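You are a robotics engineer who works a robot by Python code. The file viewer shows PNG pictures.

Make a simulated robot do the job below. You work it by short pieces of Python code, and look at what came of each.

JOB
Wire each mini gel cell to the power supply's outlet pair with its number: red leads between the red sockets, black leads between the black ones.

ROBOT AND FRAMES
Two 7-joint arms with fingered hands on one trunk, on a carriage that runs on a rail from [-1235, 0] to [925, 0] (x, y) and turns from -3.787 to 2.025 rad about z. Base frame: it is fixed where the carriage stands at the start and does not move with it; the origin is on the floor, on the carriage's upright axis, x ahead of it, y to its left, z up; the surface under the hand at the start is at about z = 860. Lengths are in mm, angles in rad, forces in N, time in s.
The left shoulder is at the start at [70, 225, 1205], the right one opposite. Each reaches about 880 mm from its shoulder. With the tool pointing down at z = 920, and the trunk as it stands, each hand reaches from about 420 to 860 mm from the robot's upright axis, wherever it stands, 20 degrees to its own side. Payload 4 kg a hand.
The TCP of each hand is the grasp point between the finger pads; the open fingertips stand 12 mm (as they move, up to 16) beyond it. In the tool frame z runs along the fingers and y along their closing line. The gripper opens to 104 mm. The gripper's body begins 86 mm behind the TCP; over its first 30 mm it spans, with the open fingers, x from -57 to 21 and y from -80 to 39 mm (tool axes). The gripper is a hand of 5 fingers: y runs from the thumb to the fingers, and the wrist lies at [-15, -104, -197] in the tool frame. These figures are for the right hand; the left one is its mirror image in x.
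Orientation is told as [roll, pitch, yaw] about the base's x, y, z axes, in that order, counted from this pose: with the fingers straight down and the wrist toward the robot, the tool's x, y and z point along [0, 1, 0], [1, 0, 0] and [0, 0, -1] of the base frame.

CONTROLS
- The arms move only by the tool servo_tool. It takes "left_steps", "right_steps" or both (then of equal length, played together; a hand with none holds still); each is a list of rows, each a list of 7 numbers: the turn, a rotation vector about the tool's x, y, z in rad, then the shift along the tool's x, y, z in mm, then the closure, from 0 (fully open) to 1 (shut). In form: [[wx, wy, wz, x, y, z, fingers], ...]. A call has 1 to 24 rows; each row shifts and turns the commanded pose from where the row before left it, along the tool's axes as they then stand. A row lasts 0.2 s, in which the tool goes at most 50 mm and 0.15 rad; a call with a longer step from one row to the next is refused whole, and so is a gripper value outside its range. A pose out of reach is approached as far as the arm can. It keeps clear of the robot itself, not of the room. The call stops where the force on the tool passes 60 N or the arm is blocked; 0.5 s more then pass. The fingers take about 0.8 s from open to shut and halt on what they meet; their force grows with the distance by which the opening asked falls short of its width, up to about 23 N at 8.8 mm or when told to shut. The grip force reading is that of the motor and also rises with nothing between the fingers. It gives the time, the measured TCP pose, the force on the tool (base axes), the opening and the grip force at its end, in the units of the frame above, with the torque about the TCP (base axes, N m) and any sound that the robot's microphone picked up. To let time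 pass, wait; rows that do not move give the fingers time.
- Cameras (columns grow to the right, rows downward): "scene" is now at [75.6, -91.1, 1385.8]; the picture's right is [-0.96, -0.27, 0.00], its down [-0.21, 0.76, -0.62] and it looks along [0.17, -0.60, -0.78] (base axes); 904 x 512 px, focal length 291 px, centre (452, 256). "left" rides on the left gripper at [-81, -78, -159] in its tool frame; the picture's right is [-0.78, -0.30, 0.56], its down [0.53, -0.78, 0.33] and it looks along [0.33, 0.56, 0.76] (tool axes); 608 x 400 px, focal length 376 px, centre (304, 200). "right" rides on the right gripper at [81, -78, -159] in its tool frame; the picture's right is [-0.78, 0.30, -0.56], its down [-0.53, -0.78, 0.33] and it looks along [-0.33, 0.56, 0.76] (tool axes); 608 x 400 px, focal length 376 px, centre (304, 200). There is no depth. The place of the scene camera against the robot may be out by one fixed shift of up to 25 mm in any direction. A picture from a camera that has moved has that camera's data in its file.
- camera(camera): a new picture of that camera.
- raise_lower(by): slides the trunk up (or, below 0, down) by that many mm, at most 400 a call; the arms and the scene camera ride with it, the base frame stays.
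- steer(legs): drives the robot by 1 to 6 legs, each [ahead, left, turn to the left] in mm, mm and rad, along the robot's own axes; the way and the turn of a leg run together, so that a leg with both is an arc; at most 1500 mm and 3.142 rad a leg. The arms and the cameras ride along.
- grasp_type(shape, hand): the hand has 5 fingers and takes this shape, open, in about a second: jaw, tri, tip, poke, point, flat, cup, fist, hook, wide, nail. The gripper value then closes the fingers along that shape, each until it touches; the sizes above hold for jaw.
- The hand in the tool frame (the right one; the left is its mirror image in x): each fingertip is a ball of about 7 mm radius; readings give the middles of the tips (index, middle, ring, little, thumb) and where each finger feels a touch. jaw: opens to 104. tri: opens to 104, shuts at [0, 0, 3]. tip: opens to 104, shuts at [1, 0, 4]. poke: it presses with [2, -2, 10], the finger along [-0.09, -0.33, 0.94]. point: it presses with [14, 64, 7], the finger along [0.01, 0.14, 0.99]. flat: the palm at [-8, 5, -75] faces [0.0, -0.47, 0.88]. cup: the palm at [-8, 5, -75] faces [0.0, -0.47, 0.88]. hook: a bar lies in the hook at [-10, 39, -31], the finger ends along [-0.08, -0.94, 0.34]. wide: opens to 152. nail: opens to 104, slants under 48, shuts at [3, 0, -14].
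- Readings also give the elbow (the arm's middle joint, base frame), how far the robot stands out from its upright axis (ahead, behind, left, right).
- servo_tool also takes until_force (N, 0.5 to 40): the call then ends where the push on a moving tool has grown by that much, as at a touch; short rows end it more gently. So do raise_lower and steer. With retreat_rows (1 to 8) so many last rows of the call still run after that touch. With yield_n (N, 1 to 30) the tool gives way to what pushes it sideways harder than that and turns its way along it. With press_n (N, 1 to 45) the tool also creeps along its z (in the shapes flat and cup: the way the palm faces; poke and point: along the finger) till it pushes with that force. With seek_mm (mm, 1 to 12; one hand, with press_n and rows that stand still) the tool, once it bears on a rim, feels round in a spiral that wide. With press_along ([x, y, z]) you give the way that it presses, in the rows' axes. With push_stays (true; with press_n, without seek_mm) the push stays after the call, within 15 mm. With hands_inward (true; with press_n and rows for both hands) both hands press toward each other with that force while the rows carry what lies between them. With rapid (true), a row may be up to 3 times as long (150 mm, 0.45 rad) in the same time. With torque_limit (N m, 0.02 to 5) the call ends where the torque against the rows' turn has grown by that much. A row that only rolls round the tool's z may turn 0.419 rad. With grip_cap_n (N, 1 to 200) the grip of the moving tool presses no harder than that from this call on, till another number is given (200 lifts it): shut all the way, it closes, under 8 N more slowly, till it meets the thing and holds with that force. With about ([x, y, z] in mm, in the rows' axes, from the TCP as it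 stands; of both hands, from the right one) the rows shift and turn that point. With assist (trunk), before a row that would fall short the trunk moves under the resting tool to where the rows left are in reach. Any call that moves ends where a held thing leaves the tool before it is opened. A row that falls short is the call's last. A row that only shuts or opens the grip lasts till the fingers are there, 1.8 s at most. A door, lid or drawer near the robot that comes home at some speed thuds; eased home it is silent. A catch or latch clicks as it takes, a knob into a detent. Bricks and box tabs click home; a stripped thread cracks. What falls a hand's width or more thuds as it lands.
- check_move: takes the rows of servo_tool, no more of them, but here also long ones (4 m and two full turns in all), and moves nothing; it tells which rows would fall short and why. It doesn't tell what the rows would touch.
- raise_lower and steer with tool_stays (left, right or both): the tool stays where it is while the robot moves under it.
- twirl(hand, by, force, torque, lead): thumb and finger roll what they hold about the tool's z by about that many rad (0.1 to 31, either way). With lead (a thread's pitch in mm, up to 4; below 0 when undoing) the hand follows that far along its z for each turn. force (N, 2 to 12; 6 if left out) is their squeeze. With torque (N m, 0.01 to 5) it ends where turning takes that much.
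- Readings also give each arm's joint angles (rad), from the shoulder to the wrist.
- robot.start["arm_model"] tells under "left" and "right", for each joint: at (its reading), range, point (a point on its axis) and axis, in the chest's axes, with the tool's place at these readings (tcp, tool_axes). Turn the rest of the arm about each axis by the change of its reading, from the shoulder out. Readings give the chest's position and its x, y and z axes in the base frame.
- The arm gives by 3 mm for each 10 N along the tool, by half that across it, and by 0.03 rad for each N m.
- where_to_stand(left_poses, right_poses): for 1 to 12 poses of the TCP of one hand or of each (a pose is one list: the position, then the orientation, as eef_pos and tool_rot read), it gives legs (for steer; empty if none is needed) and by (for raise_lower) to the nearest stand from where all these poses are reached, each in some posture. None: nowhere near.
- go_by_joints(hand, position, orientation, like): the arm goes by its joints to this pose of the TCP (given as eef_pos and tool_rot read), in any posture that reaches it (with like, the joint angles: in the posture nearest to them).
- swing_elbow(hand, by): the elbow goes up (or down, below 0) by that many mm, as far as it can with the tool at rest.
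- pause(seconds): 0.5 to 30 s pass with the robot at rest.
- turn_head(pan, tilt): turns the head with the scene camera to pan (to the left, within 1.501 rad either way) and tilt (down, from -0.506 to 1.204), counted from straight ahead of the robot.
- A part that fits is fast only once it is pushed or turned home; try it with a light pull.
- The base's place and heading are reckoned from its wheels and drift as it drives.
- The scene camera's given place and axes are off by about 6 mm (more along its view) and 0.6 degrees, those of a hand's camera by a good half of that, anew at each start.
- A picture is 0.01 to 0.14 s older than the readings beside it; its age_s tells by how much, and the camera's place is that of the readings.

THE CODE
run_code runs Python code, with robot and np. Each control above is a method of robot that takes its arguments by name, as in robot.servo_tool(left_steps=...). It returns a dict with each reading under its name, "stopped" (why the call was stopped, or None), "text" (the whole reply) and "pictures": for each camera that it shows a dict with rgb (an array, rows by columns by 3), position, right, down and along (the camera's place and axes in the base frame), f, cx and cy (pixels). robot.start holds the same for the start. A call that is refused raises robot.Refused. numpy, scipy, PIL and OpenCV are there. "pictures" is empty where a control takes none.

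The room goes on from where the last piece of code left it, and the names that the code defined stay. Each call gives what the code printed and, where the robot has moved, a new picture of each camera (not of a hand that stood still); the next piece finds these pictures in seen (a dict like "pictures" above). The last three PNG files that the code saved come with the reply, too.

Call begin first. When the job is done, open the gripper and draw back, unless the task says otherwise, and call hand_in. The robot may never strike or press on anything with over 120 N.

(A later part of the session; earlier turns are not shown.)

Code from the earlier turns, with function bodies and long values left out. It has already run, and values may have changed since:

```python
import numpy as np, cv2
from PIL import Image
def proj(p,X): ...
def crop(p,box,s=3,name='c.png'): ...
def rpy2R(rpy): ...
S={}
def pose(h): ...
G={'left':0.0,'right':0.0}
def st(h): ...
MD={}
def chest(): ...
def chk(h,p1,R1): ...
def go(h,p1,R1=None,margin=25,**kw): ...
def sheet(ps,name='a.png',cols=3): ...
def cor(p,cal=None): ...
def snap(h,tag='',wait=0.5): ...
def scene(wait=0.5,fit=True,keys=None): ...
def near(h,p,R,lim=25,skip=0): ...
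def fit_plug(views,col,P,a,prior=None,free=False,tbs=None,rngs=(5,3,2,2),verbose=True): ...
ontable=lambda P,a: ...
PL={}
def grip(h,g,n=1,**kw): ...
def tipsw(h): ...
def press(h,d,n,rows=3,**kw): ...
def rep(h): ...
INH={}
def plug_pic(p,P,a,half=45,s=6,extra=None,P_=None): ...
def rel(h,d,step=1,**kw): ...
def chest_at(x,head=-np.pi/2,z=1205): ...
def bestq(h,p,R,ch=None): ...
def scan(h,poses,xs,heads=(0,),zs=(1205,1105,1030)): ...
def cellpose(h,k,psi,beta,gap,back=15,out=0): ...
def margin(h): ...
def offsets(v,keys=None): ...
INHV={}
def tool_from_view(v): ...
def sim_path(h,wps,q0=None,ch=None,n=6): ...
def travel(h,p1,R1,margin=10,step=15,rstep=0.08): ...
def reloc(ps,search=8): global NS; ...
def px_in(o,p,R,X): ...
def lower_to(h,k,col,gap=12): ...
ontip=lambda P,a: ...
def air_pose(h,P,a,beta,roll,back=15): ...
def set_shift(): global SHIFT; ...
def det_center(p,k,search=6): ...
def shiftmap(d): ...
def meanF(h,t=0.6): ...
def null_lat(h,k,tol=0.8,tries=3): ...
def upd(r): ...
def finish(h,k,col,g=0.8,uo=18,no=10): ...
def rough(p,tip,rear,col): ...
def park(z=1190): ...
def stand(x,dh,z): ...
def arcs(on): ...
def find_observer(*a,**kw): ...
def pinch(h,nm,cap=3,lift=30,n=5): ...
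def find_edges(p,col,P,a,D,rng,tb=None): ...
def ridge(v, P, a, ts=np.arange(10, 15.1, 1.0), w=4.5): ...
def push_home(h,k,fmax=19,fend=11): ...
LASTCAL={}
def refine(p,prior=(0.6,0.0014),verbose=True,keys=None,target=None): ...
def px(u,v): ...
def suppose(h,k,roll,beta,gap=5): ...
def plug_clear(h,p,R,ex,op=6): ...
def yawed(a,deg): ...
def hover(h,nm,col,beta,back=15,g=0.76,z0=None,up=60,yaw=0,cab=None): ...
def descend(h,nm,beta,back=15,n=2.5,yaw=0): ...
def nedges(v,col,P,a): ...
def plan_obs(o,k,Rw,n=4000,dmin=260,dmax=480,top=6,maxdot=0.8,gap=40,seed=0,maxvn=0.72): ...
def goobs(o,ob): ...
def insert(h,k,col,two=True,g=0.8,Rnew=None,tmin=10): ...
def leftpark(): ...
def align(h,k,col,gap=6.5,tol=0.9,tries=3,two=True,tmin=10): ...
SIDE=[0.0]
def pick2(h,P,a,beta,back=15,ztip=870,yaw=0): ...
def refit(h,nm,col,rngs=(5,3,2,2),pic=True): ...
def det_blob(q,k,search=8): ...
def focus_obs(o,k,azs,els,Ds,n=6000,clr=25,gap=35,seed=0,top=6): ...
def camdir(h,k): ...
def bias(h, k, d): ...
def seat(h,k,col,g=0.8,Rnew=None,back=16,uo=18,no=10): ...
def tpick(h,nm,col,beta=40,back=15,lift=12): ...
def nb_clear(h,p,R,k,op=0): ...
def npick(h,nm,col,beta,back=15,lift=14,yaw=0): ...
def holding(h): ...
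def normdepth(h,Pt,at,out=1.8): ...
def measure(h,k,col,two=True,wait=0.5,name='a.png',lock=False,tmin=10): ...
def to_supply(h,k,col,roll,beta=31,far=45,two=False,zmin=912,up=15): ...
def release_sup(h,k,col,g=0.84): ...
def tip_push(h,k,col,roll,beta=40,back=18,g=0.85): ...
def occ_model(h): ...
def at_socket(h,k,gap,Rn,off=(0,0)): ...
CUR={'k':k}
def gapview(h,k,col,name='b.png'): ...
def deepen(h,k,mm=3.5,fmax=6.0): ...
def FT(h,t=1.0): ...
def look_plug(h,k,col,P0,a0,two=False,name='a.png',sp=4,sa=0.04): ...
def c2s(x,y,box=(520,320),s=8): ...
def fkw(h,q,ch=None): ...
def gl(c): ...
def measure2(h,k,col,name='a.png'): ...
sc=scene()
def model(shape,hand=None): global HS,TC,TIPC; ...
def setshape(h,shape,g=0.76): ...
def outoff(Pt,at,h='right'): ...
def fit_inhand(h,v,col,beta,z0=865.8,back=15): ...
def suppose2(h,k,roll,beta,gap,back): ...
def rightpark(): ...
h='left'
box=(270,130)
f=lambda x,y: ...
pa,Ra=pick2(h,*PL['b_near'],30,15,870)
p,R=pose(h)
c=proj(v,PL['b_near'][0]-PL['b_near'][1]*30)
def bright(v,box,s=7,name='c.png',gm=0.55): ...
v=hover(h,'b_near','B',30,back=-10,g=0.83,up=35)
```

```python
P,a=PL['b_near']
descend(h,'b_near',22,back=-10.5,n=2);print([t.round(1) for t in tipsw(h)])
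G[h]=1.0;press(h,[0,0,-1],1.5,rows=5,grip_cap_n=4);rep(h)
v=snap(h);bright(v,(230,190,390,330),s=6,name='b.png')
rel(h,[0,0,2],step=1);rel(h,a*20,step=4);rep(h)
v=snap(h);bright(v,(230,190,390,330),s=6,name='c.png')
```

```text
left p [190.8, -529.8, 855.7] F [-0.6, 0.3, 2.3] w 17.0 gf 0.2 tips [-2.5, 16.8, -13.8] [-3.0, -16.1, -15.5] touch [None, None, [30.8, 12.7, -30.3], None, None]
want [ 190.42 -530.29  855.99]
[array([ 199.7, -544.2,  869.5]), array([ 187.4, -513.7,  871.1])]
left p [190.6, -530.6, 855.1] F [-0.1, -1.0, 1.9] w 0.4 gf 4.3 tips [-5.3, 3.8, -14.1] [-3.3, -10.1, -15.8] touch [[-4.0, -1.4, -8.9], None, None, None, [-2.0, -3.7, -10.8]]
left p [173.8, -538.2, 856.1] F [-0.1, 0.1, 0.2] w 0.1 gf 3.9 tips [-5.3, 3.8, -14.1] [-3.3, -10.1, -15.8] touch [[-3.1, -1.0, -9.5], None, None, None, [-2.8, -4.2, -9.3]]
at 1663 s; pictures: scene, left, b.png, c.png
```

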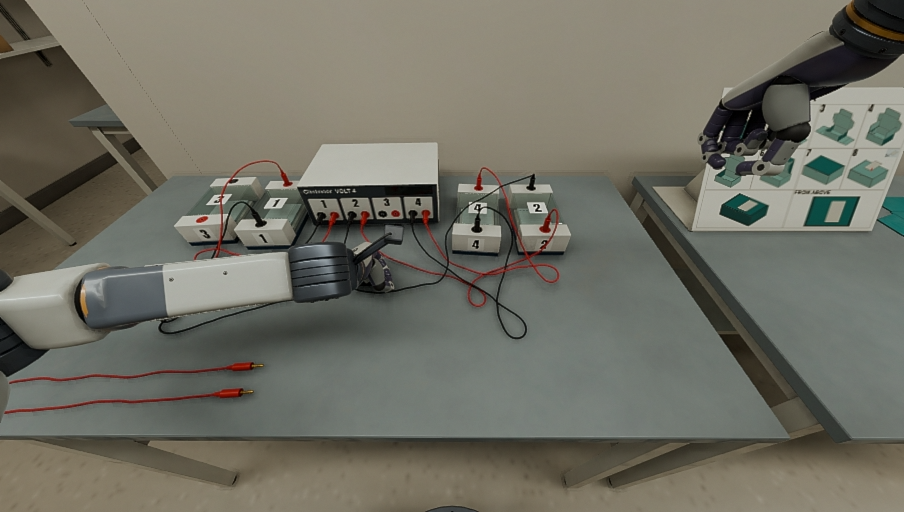

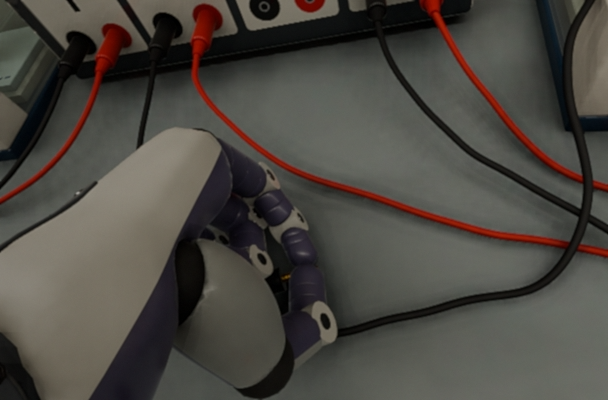

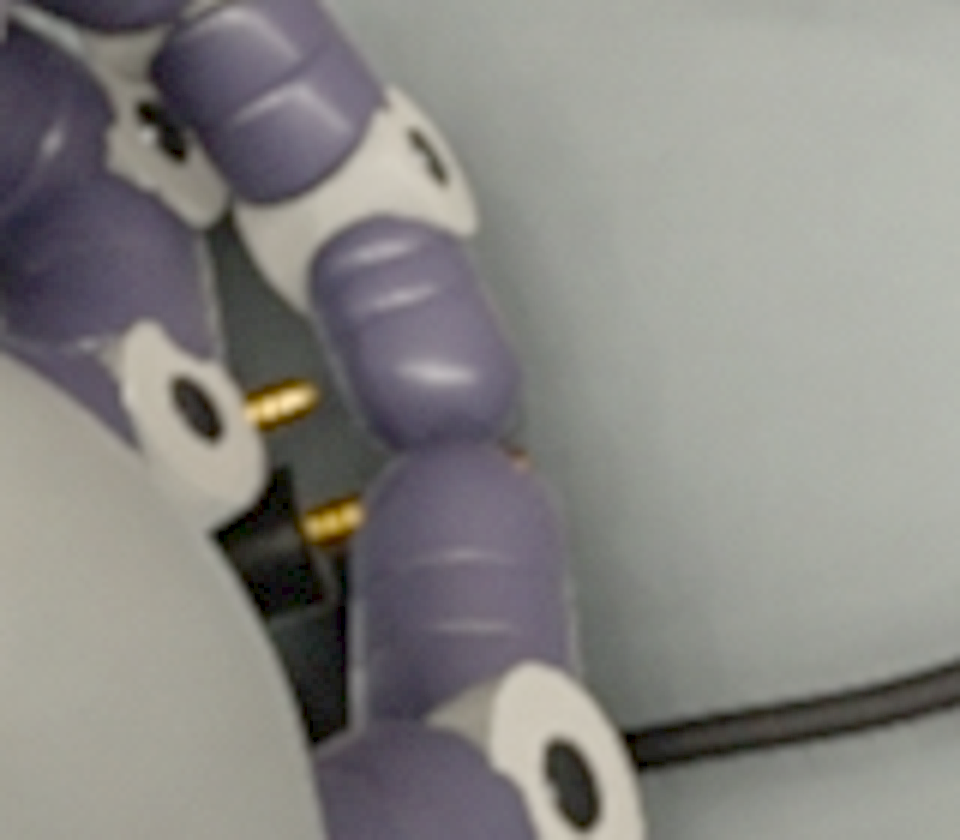

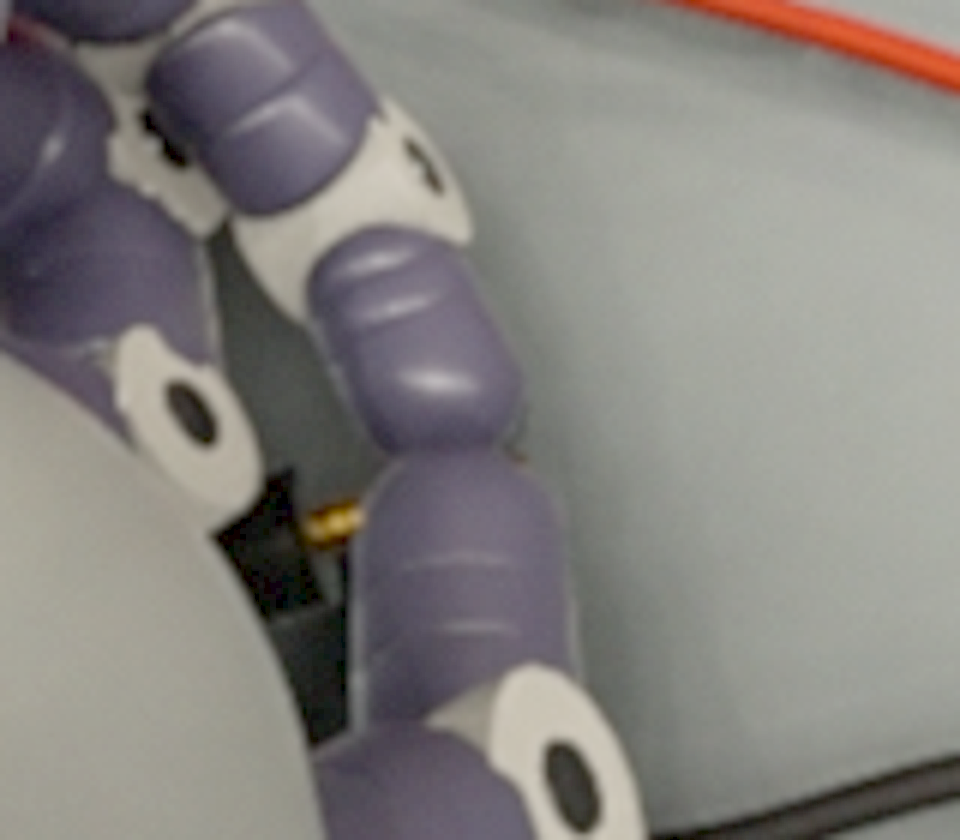

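```python
rel(h,np.array([-25,-3,0.]),step=4);rep(h)
grip(h,0.83);rel(h,[0,0,15],step=5)
p,R=pose(h);r=go(h,p+[75,30,25],margin=5,step=15)
v=refine(snap(h))
PL['b_near']=(P+a*20+[-25,-3,0],a)
PL['b_near']=fit_plug([v],'B',*PL['b_near'],ontable,rngs=(8,5,3,2,2));PL['b_far']=fit_plug([v],'B',*PL['b_far'],ontable,rngs=(5,3,2,2))
sheet([plug_pic(v,*PL[n],half=60,s=5) for n in ('b_near','b_far')],cols=2)
```

```text
left p [147.6, -540.8, 855.9] F [0.1, -0.7, 0.6] w 0.1 gf 4.1 tips [-5.3, 3.8, -14.1] [-2.5, -9.3, -14.9] touch [[-2.8, -0.7, -9.3], None, None, None, [-3.4, -4.0, -10.2]]
view 324 ['S3B', 'S3R'] d [-0.38  0.    0.06 -0.04 -0.6  -0.22] 0.01
plug [ 161.56 -533.3   866.08] [-0.93 -0.38  0.  ] edges 43 / 43 med 0.24 px 
plug [ 221.74 -527.26  865.77] [-0.97 -0.22  0.  ] edges 24 / 43 med 0.18 px
at 1669 s; pictures: scene, left, a.png
```

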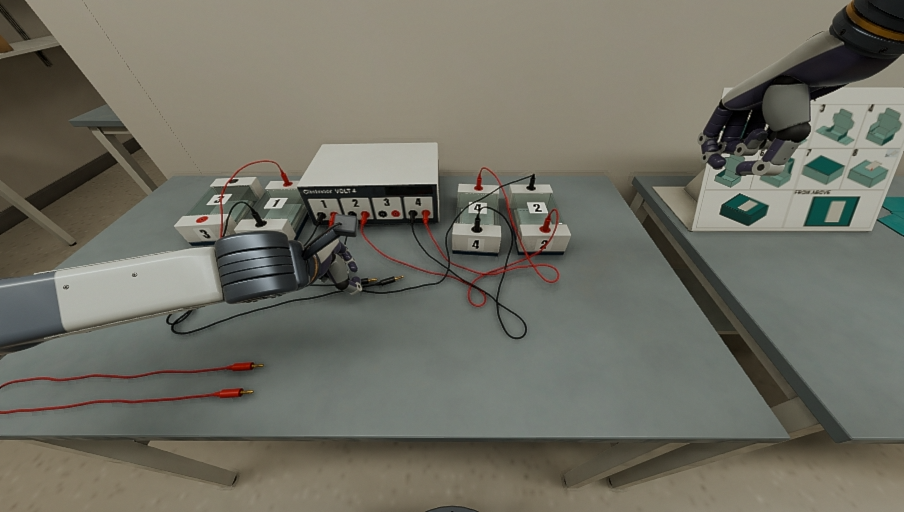

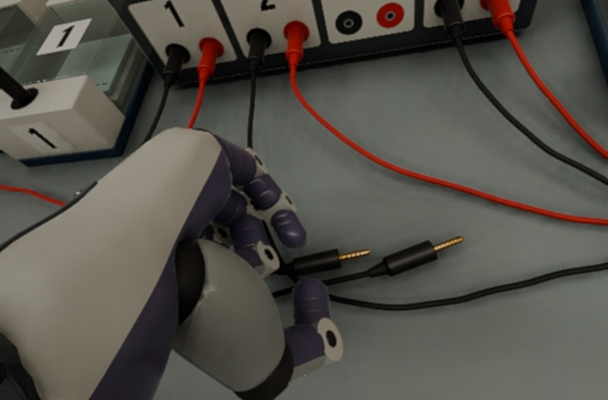

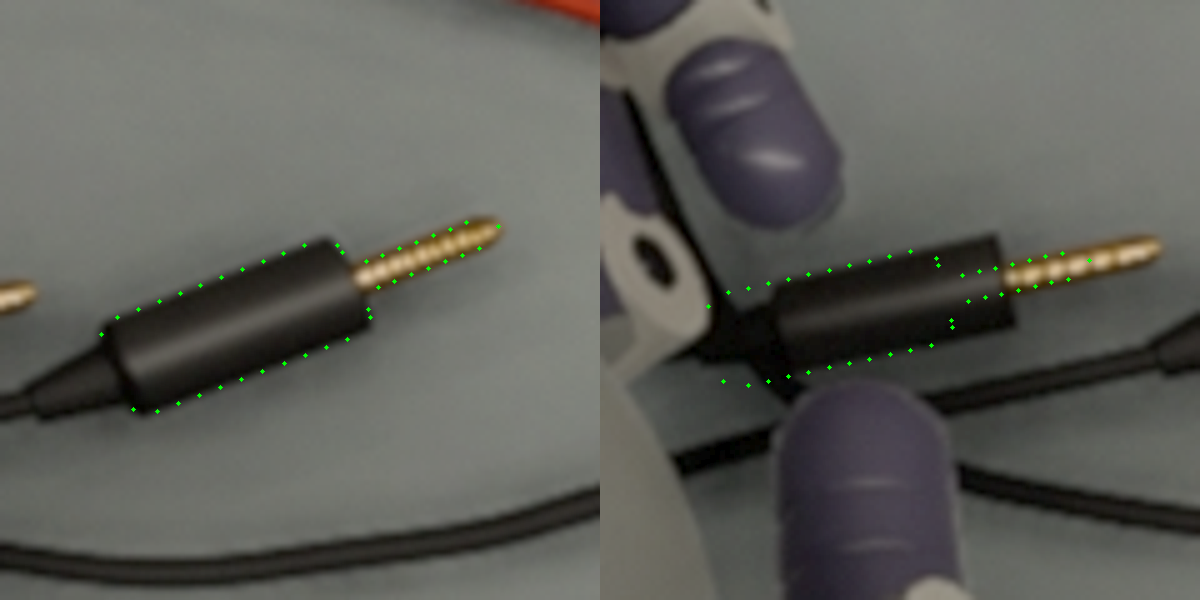

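```python
PL['b_far']=fit_plug([v],'B',PL['b_far'][0]+PL['b_far'][1]*8,PL['b_far'][1],ontable,rngs=(5,3,2,2))
print('picks b_far, r_far, r_near; S3B, S3R')
poses=[pick2(h,*PL[n],30,20,870) for n in ('b_far','r_far','r_near')]+[suppose2(h,'S3B',-7,30,10,22.5),suppose2(h,'S3R',-14,30,10,22.5),suppose2(h,'S3R',-10,40,0,19)]
scan(h,poses,xs=(-50,50,150,250),heads=(0,0.35),zs=(1205,1130))
print('C3R psi 105,135,165; C3B psi 95,105,115')
poses=[cellpose(h,'C3R',ps,31,5) for ps in (105,135,165)]+[cellpose(h,'C3B',ps,31,5) for ps in (95,105,115)]
scan(h,poses,xs=(250,350,450,550),heads=(0,0.25),zs=(1130,))
```

```text
plug [ 213.87 -528.96  865.87] [-0.97 -0.22 -0.  ] edges 42 / 43 med 0.28 px 
picks b_far, r_far, r_near; S3B, S3R
   z 1205 dh 0 [' 0.35  0.53  0.47  0.37  0.34  0.37', ' 0.14  0.28  0.21  0.30  0.29  0.31', ' 0.05 -1.00 -1.00  0.31  0.16  0.21', ' 0.06 -1.00 -1.00 -1.00 -1.00 -1.00']
   z 1205 dh 0.35 [' 0.61 -1.00 -1.00  0.30  0.17  0.22', ' 0.35  0.44  0.34  0.05 -1.00 -1.00', ' 0.21  0.28  0.17 -1.00 -1.00 -1.00', ' 0.19  0.05  0.01 -1.00 -1.00 -1.00']
   z 1130 dh 0 [' 0.45 -1.00 -1.00  0.35  0.28  0.30', ' 0.36  0.15  0.07  0.30  0.24  0.30', ' 0.25 -1.00 -1.00  0.26  0.19  0.24', ' 0.25 -1.00 -1.00  0.03 -1.00 -1.00']
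   z 1130 dh 0.35 [' 0.72  0.03 -1.00  0.35  0.22  0.28', ' 0.50  0.32  0.22  0.10 -1.00  0.01', ' 0.38  0.17  0.05 -1.00 -1.00 -1.00', ' 0.34  0.11 -1.00 -1.00 -1.00 -1.00']
C3R psi 105,135,165; C3B psi 95,105,115
   z 1130 dh 0 [' 1.15  0.42 -1.00  0.39 -1.00 -1.00', ' 0.96  0.68 -1.00  0.77  0.45 -1.00', ' 0.87  0.87  0.12  0.89  0.68  0.24', ' 0.87  0.95  0.28  0.73  0.67  0.37']
   z 1130 dh 0.25 [' 1.03 -1.00 -1.00 -1.00 -1.00 -1.00', ' 1.00  0.51 -1.00 -1.00 -1.00 -1.00', ' 0.87  0.65 -1.00 -1.00 -1.00 -1.00', ' 0.68  0.51 -1.00 -1.00 -1.00 -1.00']
at 1669 s; pictures: none, as the robot has not moved
```

```python
print('C3R psi 75,90,105; C3B psi 70,80,90 ; b_near pick')
poses=[cellpose(h,'C3R',ps,31,5) for ps in (75,90,105)]+[cellpose(h,'C3B',ps,31,5) for ps in (70,80,90)]+[pick2(h,*PL['b_near'],30,15,870)]
scan(h,poses,xs=(46,150,250,330),heads=(0,),zs=(1205,1130))
arcs(True)
for ps in (70,80,90,100):print('C3B',ps,near(h,*cellpose(h,'C3B',ps,31,0),lim=40,skip=2))
for ps in (75,90,105,120):print('C3R',ps,near(h,*cellpose(h,'C3R',ps,31,0),lim=40,skip=2))
arcs(False)
```

```text
C3R psi 75,90,105; C3B psi 70,80,90 ; b_near pick
   z 1205 dh 0 ['-1.00 -1.00 -1.00 -1.00 -1.00 -1.00  0.01', '-1.00 -1.00  0.90  0.13 -1.00 -1.00  0.05', '-1.00 -1.00  1.19  0.07  0.06  0.07  0.17', '-1.00 -1.00  1.08  0.06  0.06  0.05  0.27']
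   z 1130 dh 0 ['-1.00 -1.00  0.27 -1.00 -1.00 -1.00  0.21', '-1.00 -1.00  0.90  0.16  0.17 -1.00  0.23', ' 0.01 -1.00  1.15  0.16  0.14  0.11  0.33', ' 0.03 -1.00  0.99  0.17  0.14  0.11  0.37']
C3B 70 {'c3': (4, 30), 'arcC1R': (32, 6)}
C3B 80 {'c3': (6, 30)}
C3B 90 {'c3': (7, 2)}
C3B 100 {'c3': (7, 2)}
C3R 75 {'c1': (37, 5), 'c3': (7, 2), 'arcC1B': (28, 6)}
C3R 90 {'c3': (7, 2)}
C3R 105 {'c3': (7, 2)}
C3R 120 {'c3': (7, 2)}
at 1669 s; pictures: none, as the robot has not moved
```

```python
rel(h,[60,0,90],step=25)
stand(0,0,1205);LASTCAL.clear()
v1=snap(h);print(offsets(cor(v1)));reloc([v1]);
sc=scene();crop(sc,(0,150,460,440),s=3,name='c.png');st(h);st('right')
for n in ('r_near','r_far'):PL[n]=fit_plug([sc],'R',*PL[n],ontable,rngs=(3,2,1.5))
```

```text
drive None [-1.5, 2.4, -1.566]
trunk None [-1.2, 1.1, 1204.3]
{'C3B': [-0.4, 0.4], 'C3R': [0.3, -0.1], 'S3B': [0.5, -0.7], 'S3R': [0.6, -0.7]}
reloc 4 [ 0.64  0.19 -1.82] rms 0.05
reloc 4 [-0.    0.01 -0.04] rms 0.05
scene fit 12 0.04 [ 1.6   1.31 -1.51]
left [234.5, -511.7, 987.7] [-0.383, -0.001, -1.178] F [-0.3, -0.8, -0.6] w 17.8 gf 0.1 q [1.342, 1.23, -1.459, 2.258, -2.344, 1.145, -1.442] elb [539.3, -196.5, 1175.3]
right [-331.1, -473.5, 1130.5] [-0.004, 0.302, -1.57] F [-0.4, -0.2, 0.1] w 21.9 gf 0.0 q [1.518, 1.185, -1.044, 1.936, 1.487, -1.772, 0.703] elb [-534.9, -218.1, 1208.0]
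plug [ 359.96 -316.11  865.79] [-1.   -0.06  0.  ] edges 39 / 43 med 0.14 px 
plug [ 364.26 -356.03  865.79] [-1.   -0.06  0.  ] edges 43 / 43 med 0.16 px
at 1677 s; pictures: scene, right, left, c.png
```

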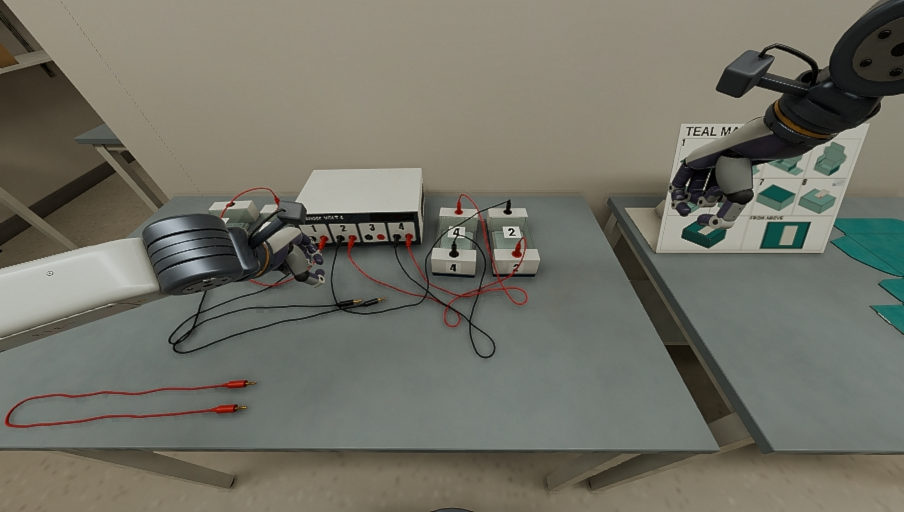

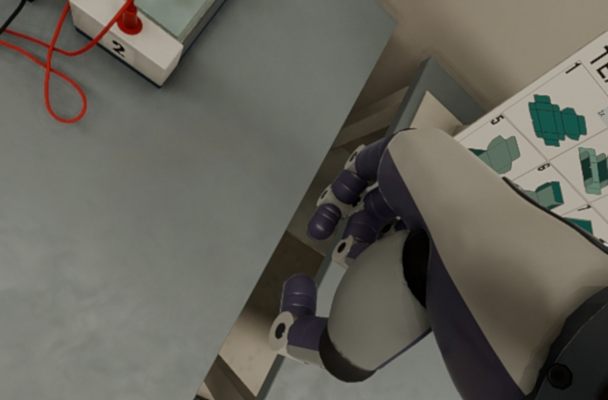

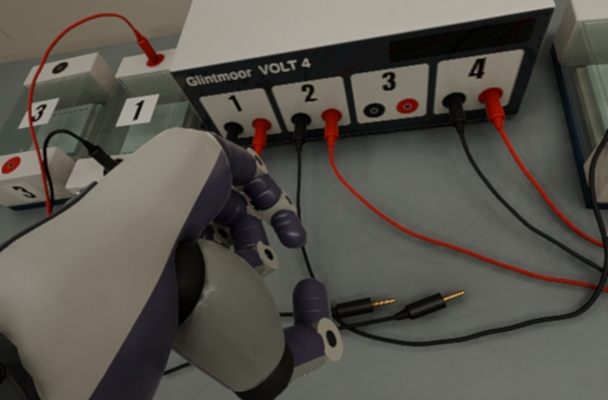

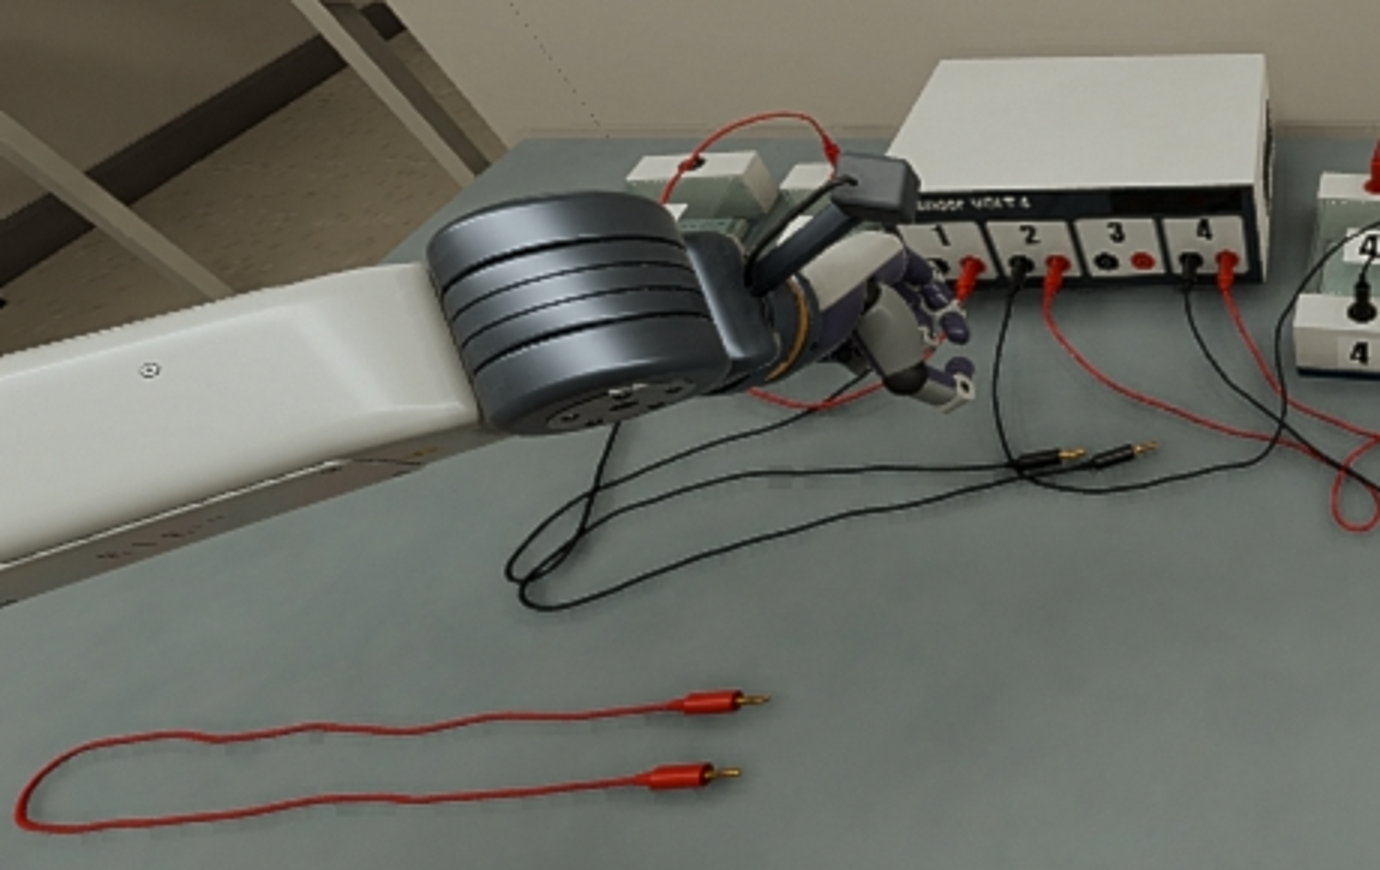

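```python
SIDE[0]=1.8;CUR.clear()
v=hover(h,'r_near','R',30,back=15,g=0.815);st(h);rep(h)
```

```text
clear {'table': (4, 7)} {'r_far': (np.float64(3.4), 13)}
path score 0.12 via []
(no landmarks in left view)
plug [ 358.57 -316.2   865.79] [-1.   -0.06  0.01] edges 33 / 43 med 0.11 px 
margin (np.float64(-0.01), 7, np.float64(0.625))
left [370.1, -314.8, 878.6] [-0.525, -0.002, -1.508] F [0.1, -0.8, 0.3] w 19.2 gf 0.1 q [1.911, 2.206, -2.309, 2.239, -1.566, 0.625, -3.016] elb [508.7, 106.7, 1120.2]
left p [370.1, -314.8, 878.6] F [0.1, -0.8, 0.3] w 19.2 gf 0.1 tips [-2.8, 16.8, -13.7] [-1.9, -16.7, -15.1] touch None
at 1683 s; pictures: scene, left, h.png
```

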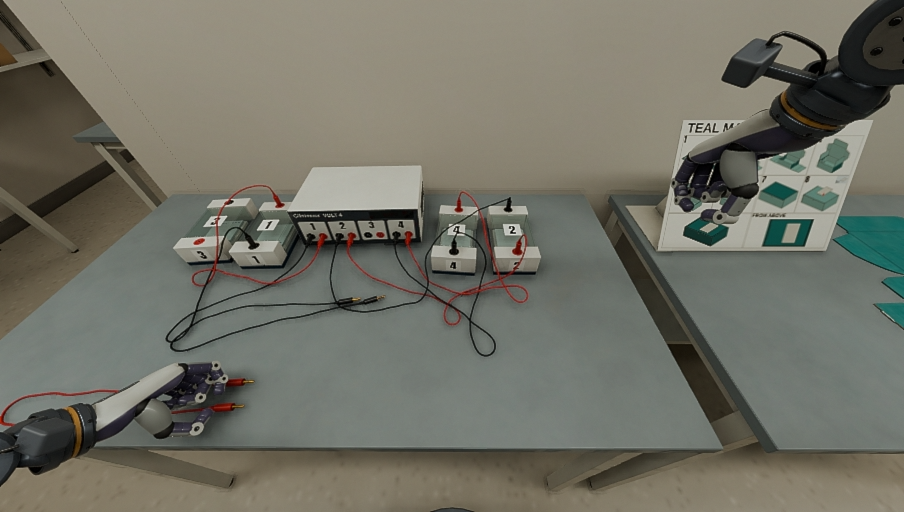

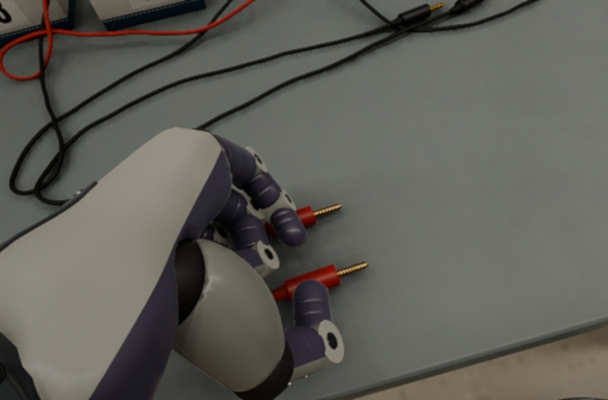

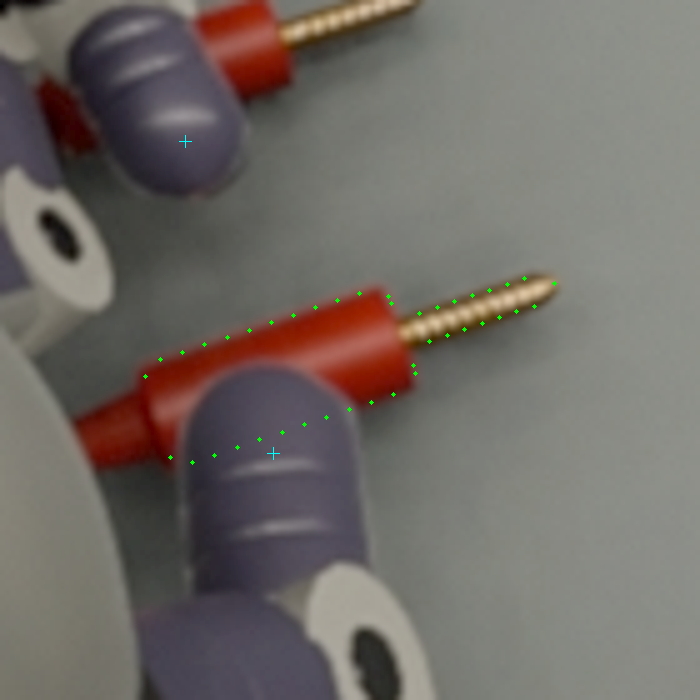

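```python
m,q,pts=bestq(h,*pose(h));print(m,q,pts[3])
r=upd(robot.swing_elbow(hand=h,by=60));st(h);print(margin(h))
```

```text
0.2736837290306271 [ 0.35  1.97 -1.31  2.24 -2.01 -0.19 -2.27] [ 544.06  -33.57 1304.66]
left [370.1, -314.8, 878.6] [-0.521, -0.005, -1.51] F [0.6, 0.2, 0.4] w 19.2 gf 0.0 q [1.911, 2.206, -2.309, 2.239, -1.566, 0.625, -3.016] elb [508.7, 106.7, 1120.2]
(np.float64(-0.01), 7, np.float64(0.625))
at 1683 s; pictures: scene
```

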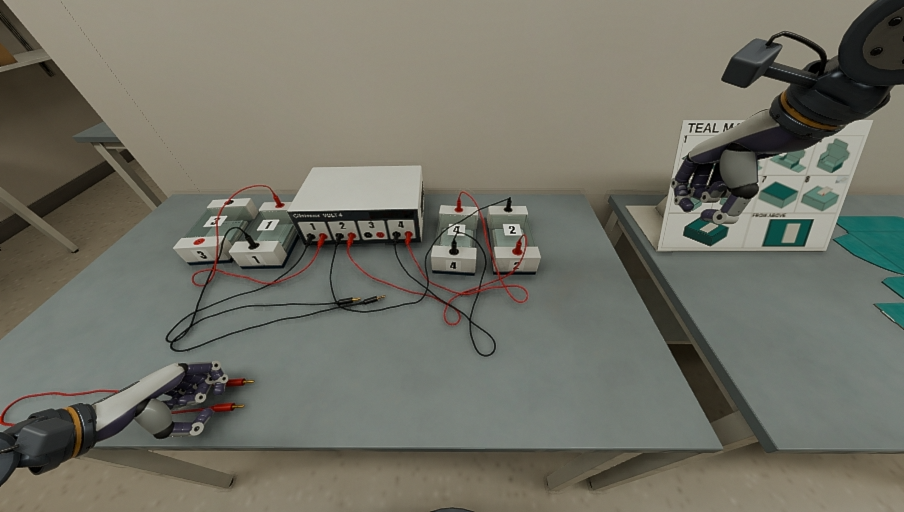

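```python
print(r['text'][:400])
pa,Ra=pick2(h,*PL['r_near'],30,15,866);print(chk(h,pa,Ra)[:200])
print(chk(h,pose(h)[0]+[0,-100,30],pose(h)[1])[:200])
print(MD[h]['rng'])
```

```text
time_s: 1683.3
left_eef_pos: [370.1, -314.8, 878.6]
left_tool_rot: [-0.521, -0.005, -1.51]
left_wrist_force: [0.6, 0.2, 0.4]
left_ft_torque: [0.02, -0.02, 0.0]
left_gripper_width: 19.2
left_finger_force: 0.0
left_shape: nail
left_fingertips: [[-2.8, 16.8, -13.7], [9.5, -3.4, -46.9], [25.7, -7.0, -55.2], [36.3, -8.2, -61.9], [-1.9, -16.7, -15.1]]
left_joint angles: [1.911, 2.206, -2.309, 2.239, -1.
left hand would fall short: row 1 (row 1: joint 7 at its end (1 is at the shoulder); short by 16.0 mm and 0.0 rad; another posture of the arm reaches the last pose; with assist the robot looks for a p
every row is in reach
left fingertips at the last pose, as now bent (base frame): [[377.0, -431.0, 923.0], [402.0, -408.0, 945.0], [420.0, -404.0, 944.0], [433.0, -403.0, 945.0], [376.0, -397.0, 923.0
[[-1.15  2.97]
 [-0.4   2.57]
 [-2.57  2.57]
 [ 0.03  2.51]
 [-2.86  2.86]
 [-2.01  2.01]
 [-3.    3.  ]]
at 1683 s; pictures: scene
```

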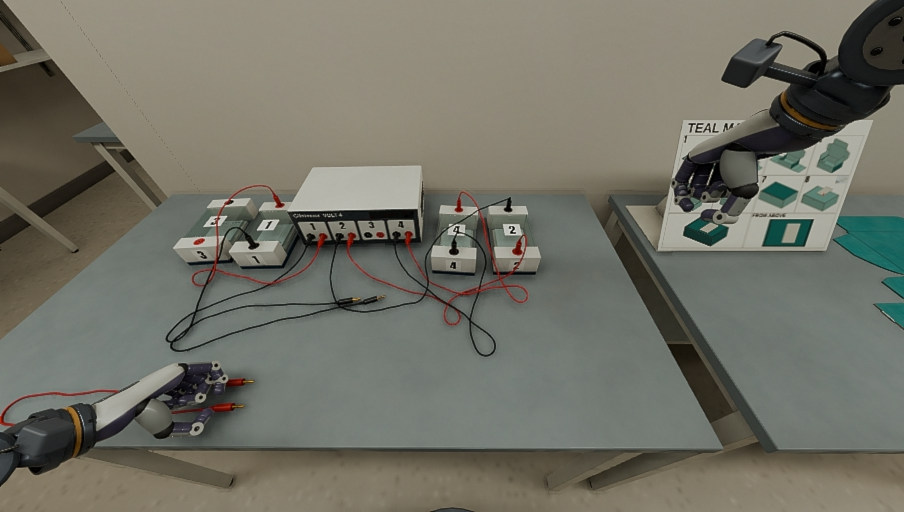

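```python
r=go(h,pose(h)[0]+[0,-100,110],margin=3,step=25);st(h)
stand(30,0.35,1205);LASTCAL.clear();st(h);st('right')
pa,Ra=pick2(h,*PL['r_near'],30,15,870)
print(bestq(h,pa,Ra)[:2],sim_path(h,[pose(h),(pa+[0,0,60],Ra),(pa,Ra)],n=8))
```

```text
left [372.8, -415.2, 987.9] [-0.523, -0.003, -1.508] F [0.6, 0.5, 0.2] w 19.2 gf 0.0 q [2.025, 1.892, -2.066, 2.159, -1.497, 0.812, -2.69] elb [551.5, 9.1, 1149.5]
drive None [30.5, 0.7, -1.223]
left [521.2, -266.9, 989.8] [-0.523, -0.004, -1.167] F [-0.3, -0.3, 0.6] w 19.2 gf 0.1 q [2.025, 1.892, -2.066, 2.159, -1.497, 0.812, -2.69] elb [548.7, 193.9, 1147.4]
right [-123.1, -556.6, 1131.1] [-0.003, 0.302, -1.229] F [-1.2, -0.1, 0.2] w 21.9 gf 0.1 q [1.639, 1.192, -1.162, 1.922, 1.525, -1.749, 0.703] elb [-401.5, -378.1, 1213.3]
(np.float64(0.3445143947286087), array([ 1.27,  1.39, -1.87,  2.17, -2.01,  0.32, -2.34])) (np.float64(0.25178152875626436), 3, array([ 0.94,  1.4 , -1.51,  2.17, -1.97,  0.37, -2.41]))
at 1690 s; pictures: scene, right, left
```

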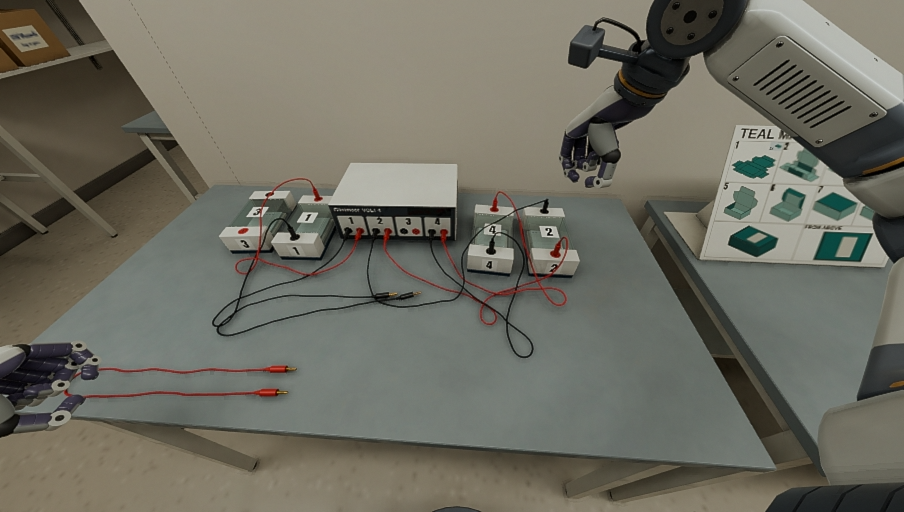

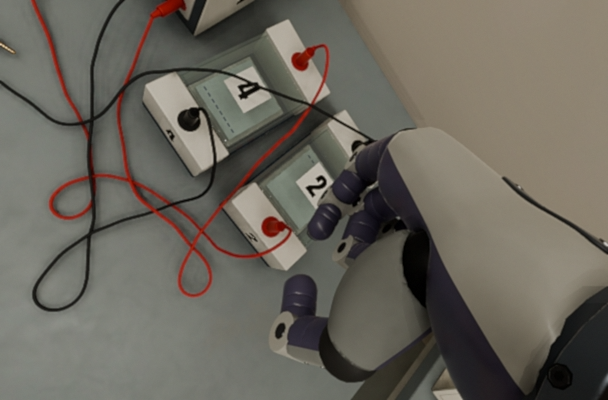

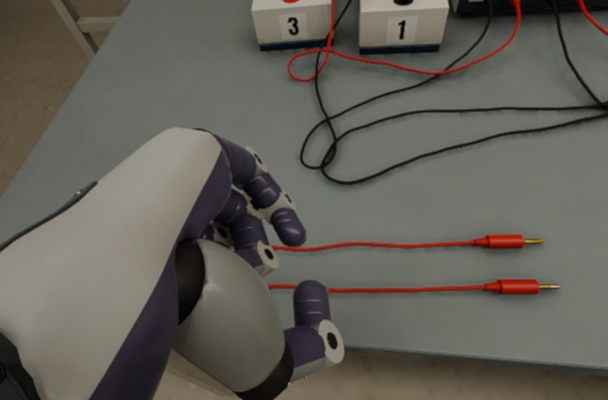

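```python
upd(robot.swing_elbow(hand=h,by=70));st(h)
v=refine(snap(h))
for n in ('r_near','r_far'):PL[n]=fit_plug([v],'R',*PL[n],ontable,rngs=(6,4,3,2))
v=hover(h,'r_near','R',30,back=15,g=0.815);st(h);rep(h)
pa,Ra=pick2(h,*PL['r_near'],30,15,866);print(chk(h,pa,Ra)[:100])
```

```text
left [520.1, -265.2, 989.1] [-0.523, -0.003, -1.167] F [0.6, 0.7, 0.3] w 19.2 gf 0.1 q [1.593, 1.838, -1.801, 2.149, -1.436, 0.616, -2.73] elb [554.9, 187.8, 1206.1]
(no landmarks in left view)
plug [ 357.29 -316.27  865.74] [-1.   -0.07 -0.  ] edges 42 / 43 med 0.11 px 
plug [ 360.31 -356.2   865.68] [-1.   -0.07 -0.02] edges 43 / 43 med 0.17 px 
clear {'table': (4, 7)} {'r_far': (np.float64(3.5), 13)}
path score 0.33 via []
(no landmarks in left view)
plug [ 357.79 -314.92  865.73] [-1.   -0.07  0.  ] edges 32 / 43 med 0.16 px 
margin (np.float64(0.32), 4, np.float64(0.333))
left [367.3, -313.2, 877.7] [-0.523, -0.001, -1.495] F [0.9, 0.2, -0.5] w 19.2 gf 0.0 q [1.326, 1.407, -1.906, 2.196, -2.035, 0.333, -2.293] elb [600.7, 52.3, 1183.2]
left p [367.3, -313.2, 877.7] F [0.9, 0.2, -0.5] w 19.2 gf 0.0 tips [-2.8, 16.8, -13.7] [-1.9, -16.7, -15.1] touch None
every row is in reach
left fingertips at the last pose, as now bent (base frame): [[373.0, -329.0, 8
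at 1698 s; pictures: scene, left, h.png
```

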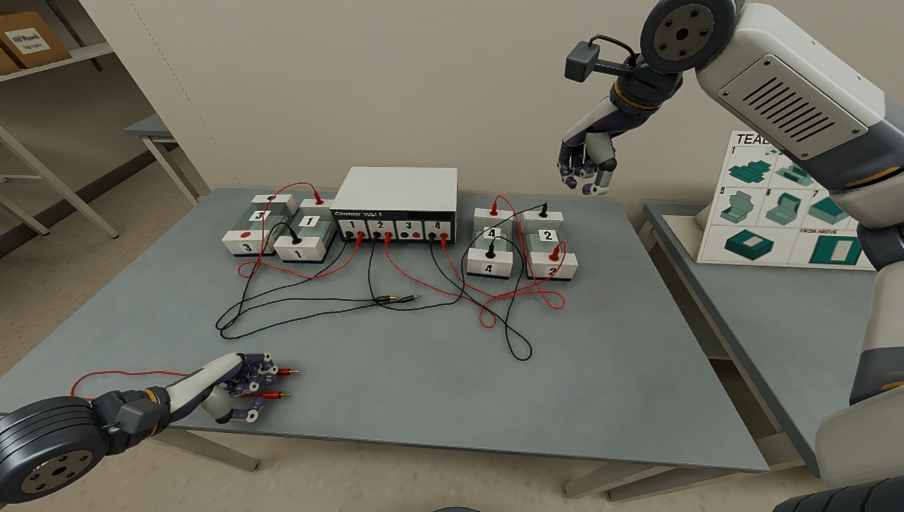

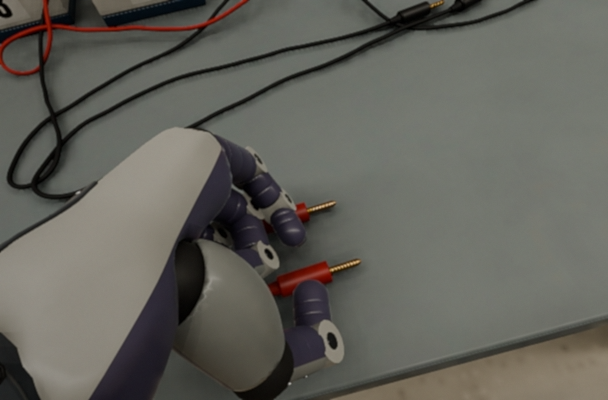

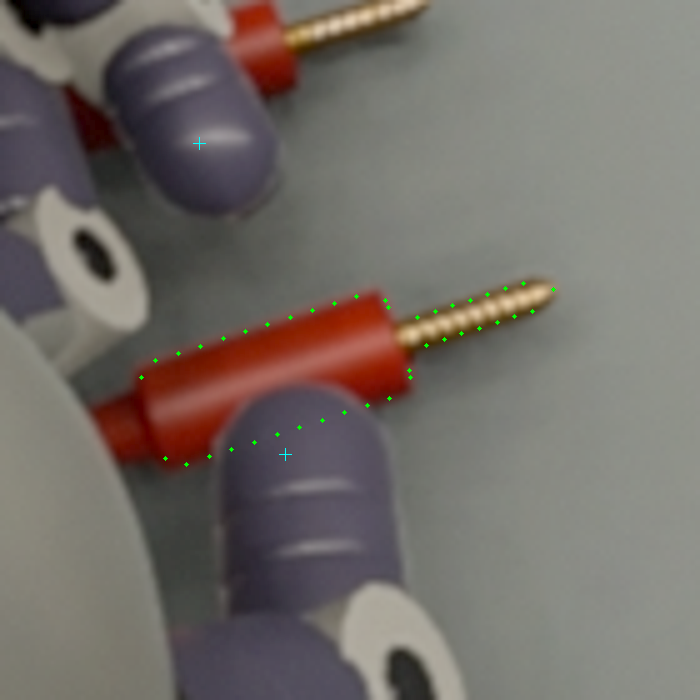

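```python
def torel(h,v,P,a):
    pv,Rv=tool_from_view(v);p,R=pose(h);print('view-vs-reading',(pv-p).round(1));return P+(p-pv)*[1,1,0],a
PL['r_near']=torel(h,v,*PL['r_near'])
ok=npick(h,'r_near','R',30,back=15);print(ok)
if ok:
    INHV[h]=normdepth(h,*INHV[h]);INH[h]=INHV[h]
    rel(h,[0,0,25],step=8);rep(h)
```

```text
view-vs-reading [-0.8  1.7 -0.2]
left p [368.4, -315.0, 852.8] F [1.3, 0.6, 3.8] w 19.8 gf 0.1 tips [-2.8, 16.8, -13.7] [-1.9, -16.7, -15.1] touch [[3.8, 19.8, -8.2], None, None, None, [2.3, -20.4, -8.2]]
want [ 368.4  -314.42  856.49]
tips z [866.1, 866.8]
left p [367.5, -316.2, 853.7] F [0.3, -0.6, 3.4] w 6.7 gf 4.9 tips [-4.0, 8.8, -14.0] [-3.1, -13.2, -14.4] touch [[-2.4, 5.5, -11.2], None, None, None, [-1.8, -6.9, -14.2]]
(no landmarks in left view)
edges 29
in hand [-13.94  -1.02  -4.88] [-0.87 -0.03  0.49] out 2.5 back 13.6
left p [368.6, -313.7, 867.4] F [0.3, 0.8, -0.1] w 5.8 gf 4.5 tips [-4.4, 8.1, -12.7] [-3.1, -13.2, -14.4] touch [[-3.2, 4.1, -11.9], None, None, None, [-2.0, -8.0, -13.2]]
True
left p [367.5, -314.9, 892.4] F [-0.4, 0.0, 0.1] w 5.8 gf 4.2 tips [-4.4, 8.1, -12.7] [-3.1, -13.2, -14.4] touch [[-2.3, 4.1, -12.2], None, None, None, [-2.9, -6.9, -13.8]]
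at 1709 s; pictures: scene, left, p.png
```

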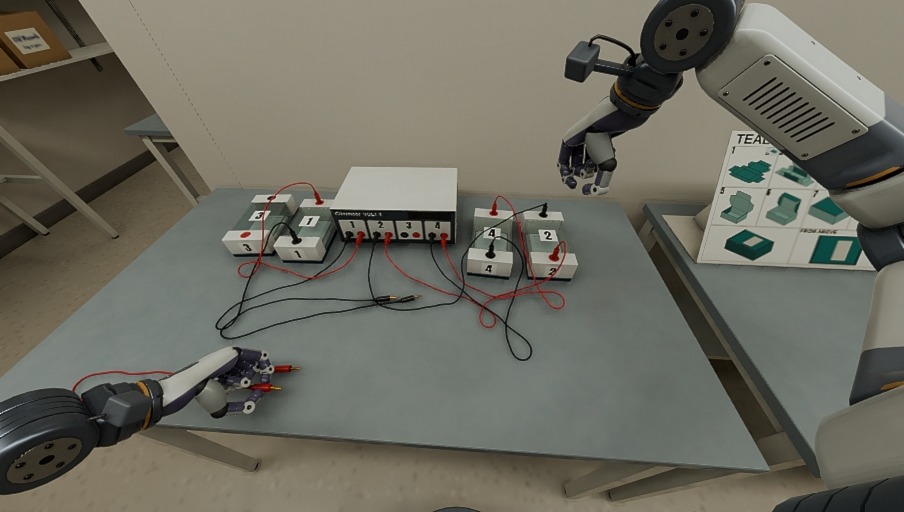

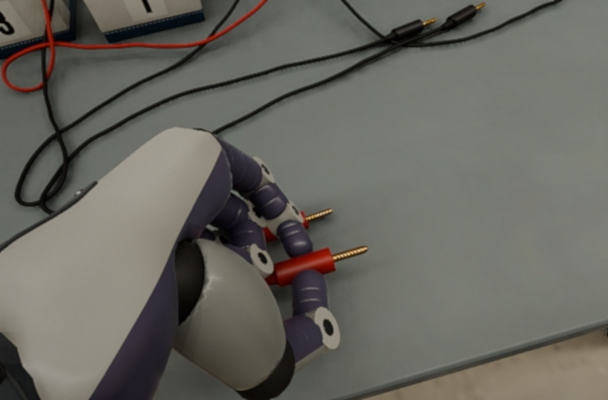

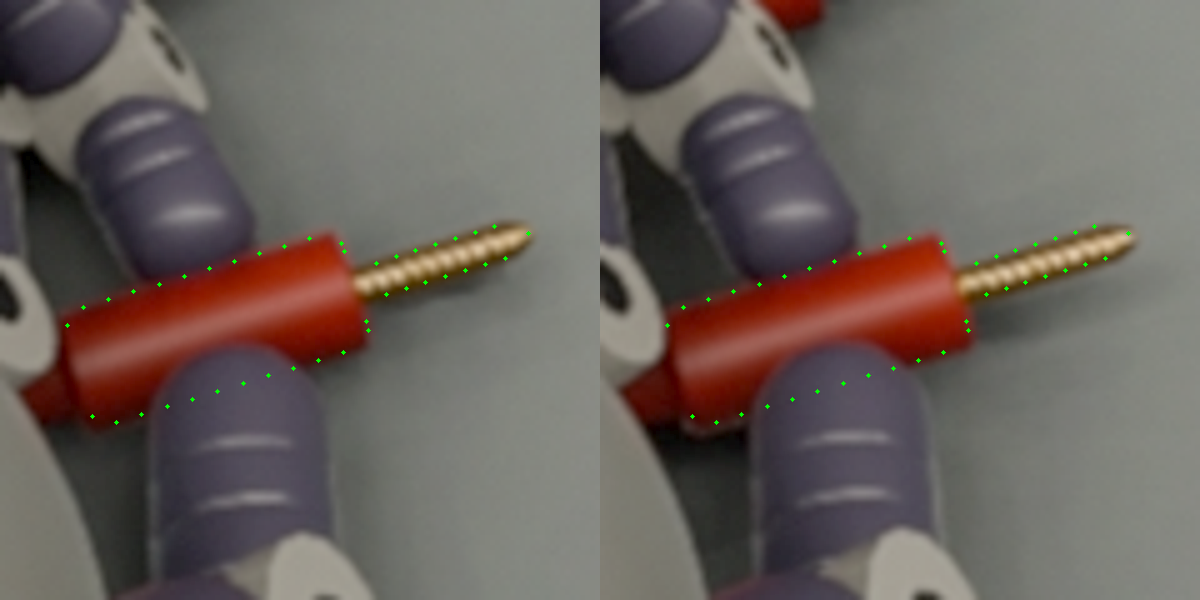

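```python
a=np.array([-0.6,-0.8,0]);pa,Ra=pick2(h,np.array([520,-480,865.8]),a,30,15,870);pa[2]=925
r=travel(h,pa,Ra,margin=20,step=10,rstep=0.05);rep(h);st(h)
for x,dh in ((30,0.2),(100,0.1),(200,0),(350,0)):print(x,dh,bestq(h,pa,Ra,chest_at(x,-np.pi/2+dh,1205))[:2])
```

```text
path score 0.36 via []
left p [525.5, -471.4, 926.7] F [0.1, -0.3, 0.4] w 5.8 gf 3.8 tips [-4.4, 8.1, -12.7] [-3.1, -13.2, -14.4] touch [[-3.0, 3.7, -11.5], None, None, None, [-2.7, -7.1, -12.9]]
left [525.5, -471.4, 926.7] [-0.516, -0.002, -0.64] F [0.1, -0.3, 0.4] w 5.8 gf 3.8 q [1.34, 1.175, -1.639, 1.871, -2.466, 0.815, -1.29] elb [603.1, -24.1, 1170.1]
30 0.2 (np.float64(0.3600795934036154), array([ 1.32,  1.41, -1.66,  1.96, -2.5 ,  0.77, -1.23]))
100 0.1 (np.float64(0.20852396394070238), array([ 1.3 ,  1.48, -1.69,  2.17, -2.65,  0.93, -1.  ]))
200 0 (np.float64(0.08769049204025592), array([ 1.3 ,  1.41, -1.75,  2.36, -2.77,  1.22, -0.75]))
350 0 (np.float64(0.13443158193088234), array([ 1.54,  0.82, -2.01,  2.38, -2.67,  1.63, -0.33]))
at 1715 s; pictures: scene, left
```

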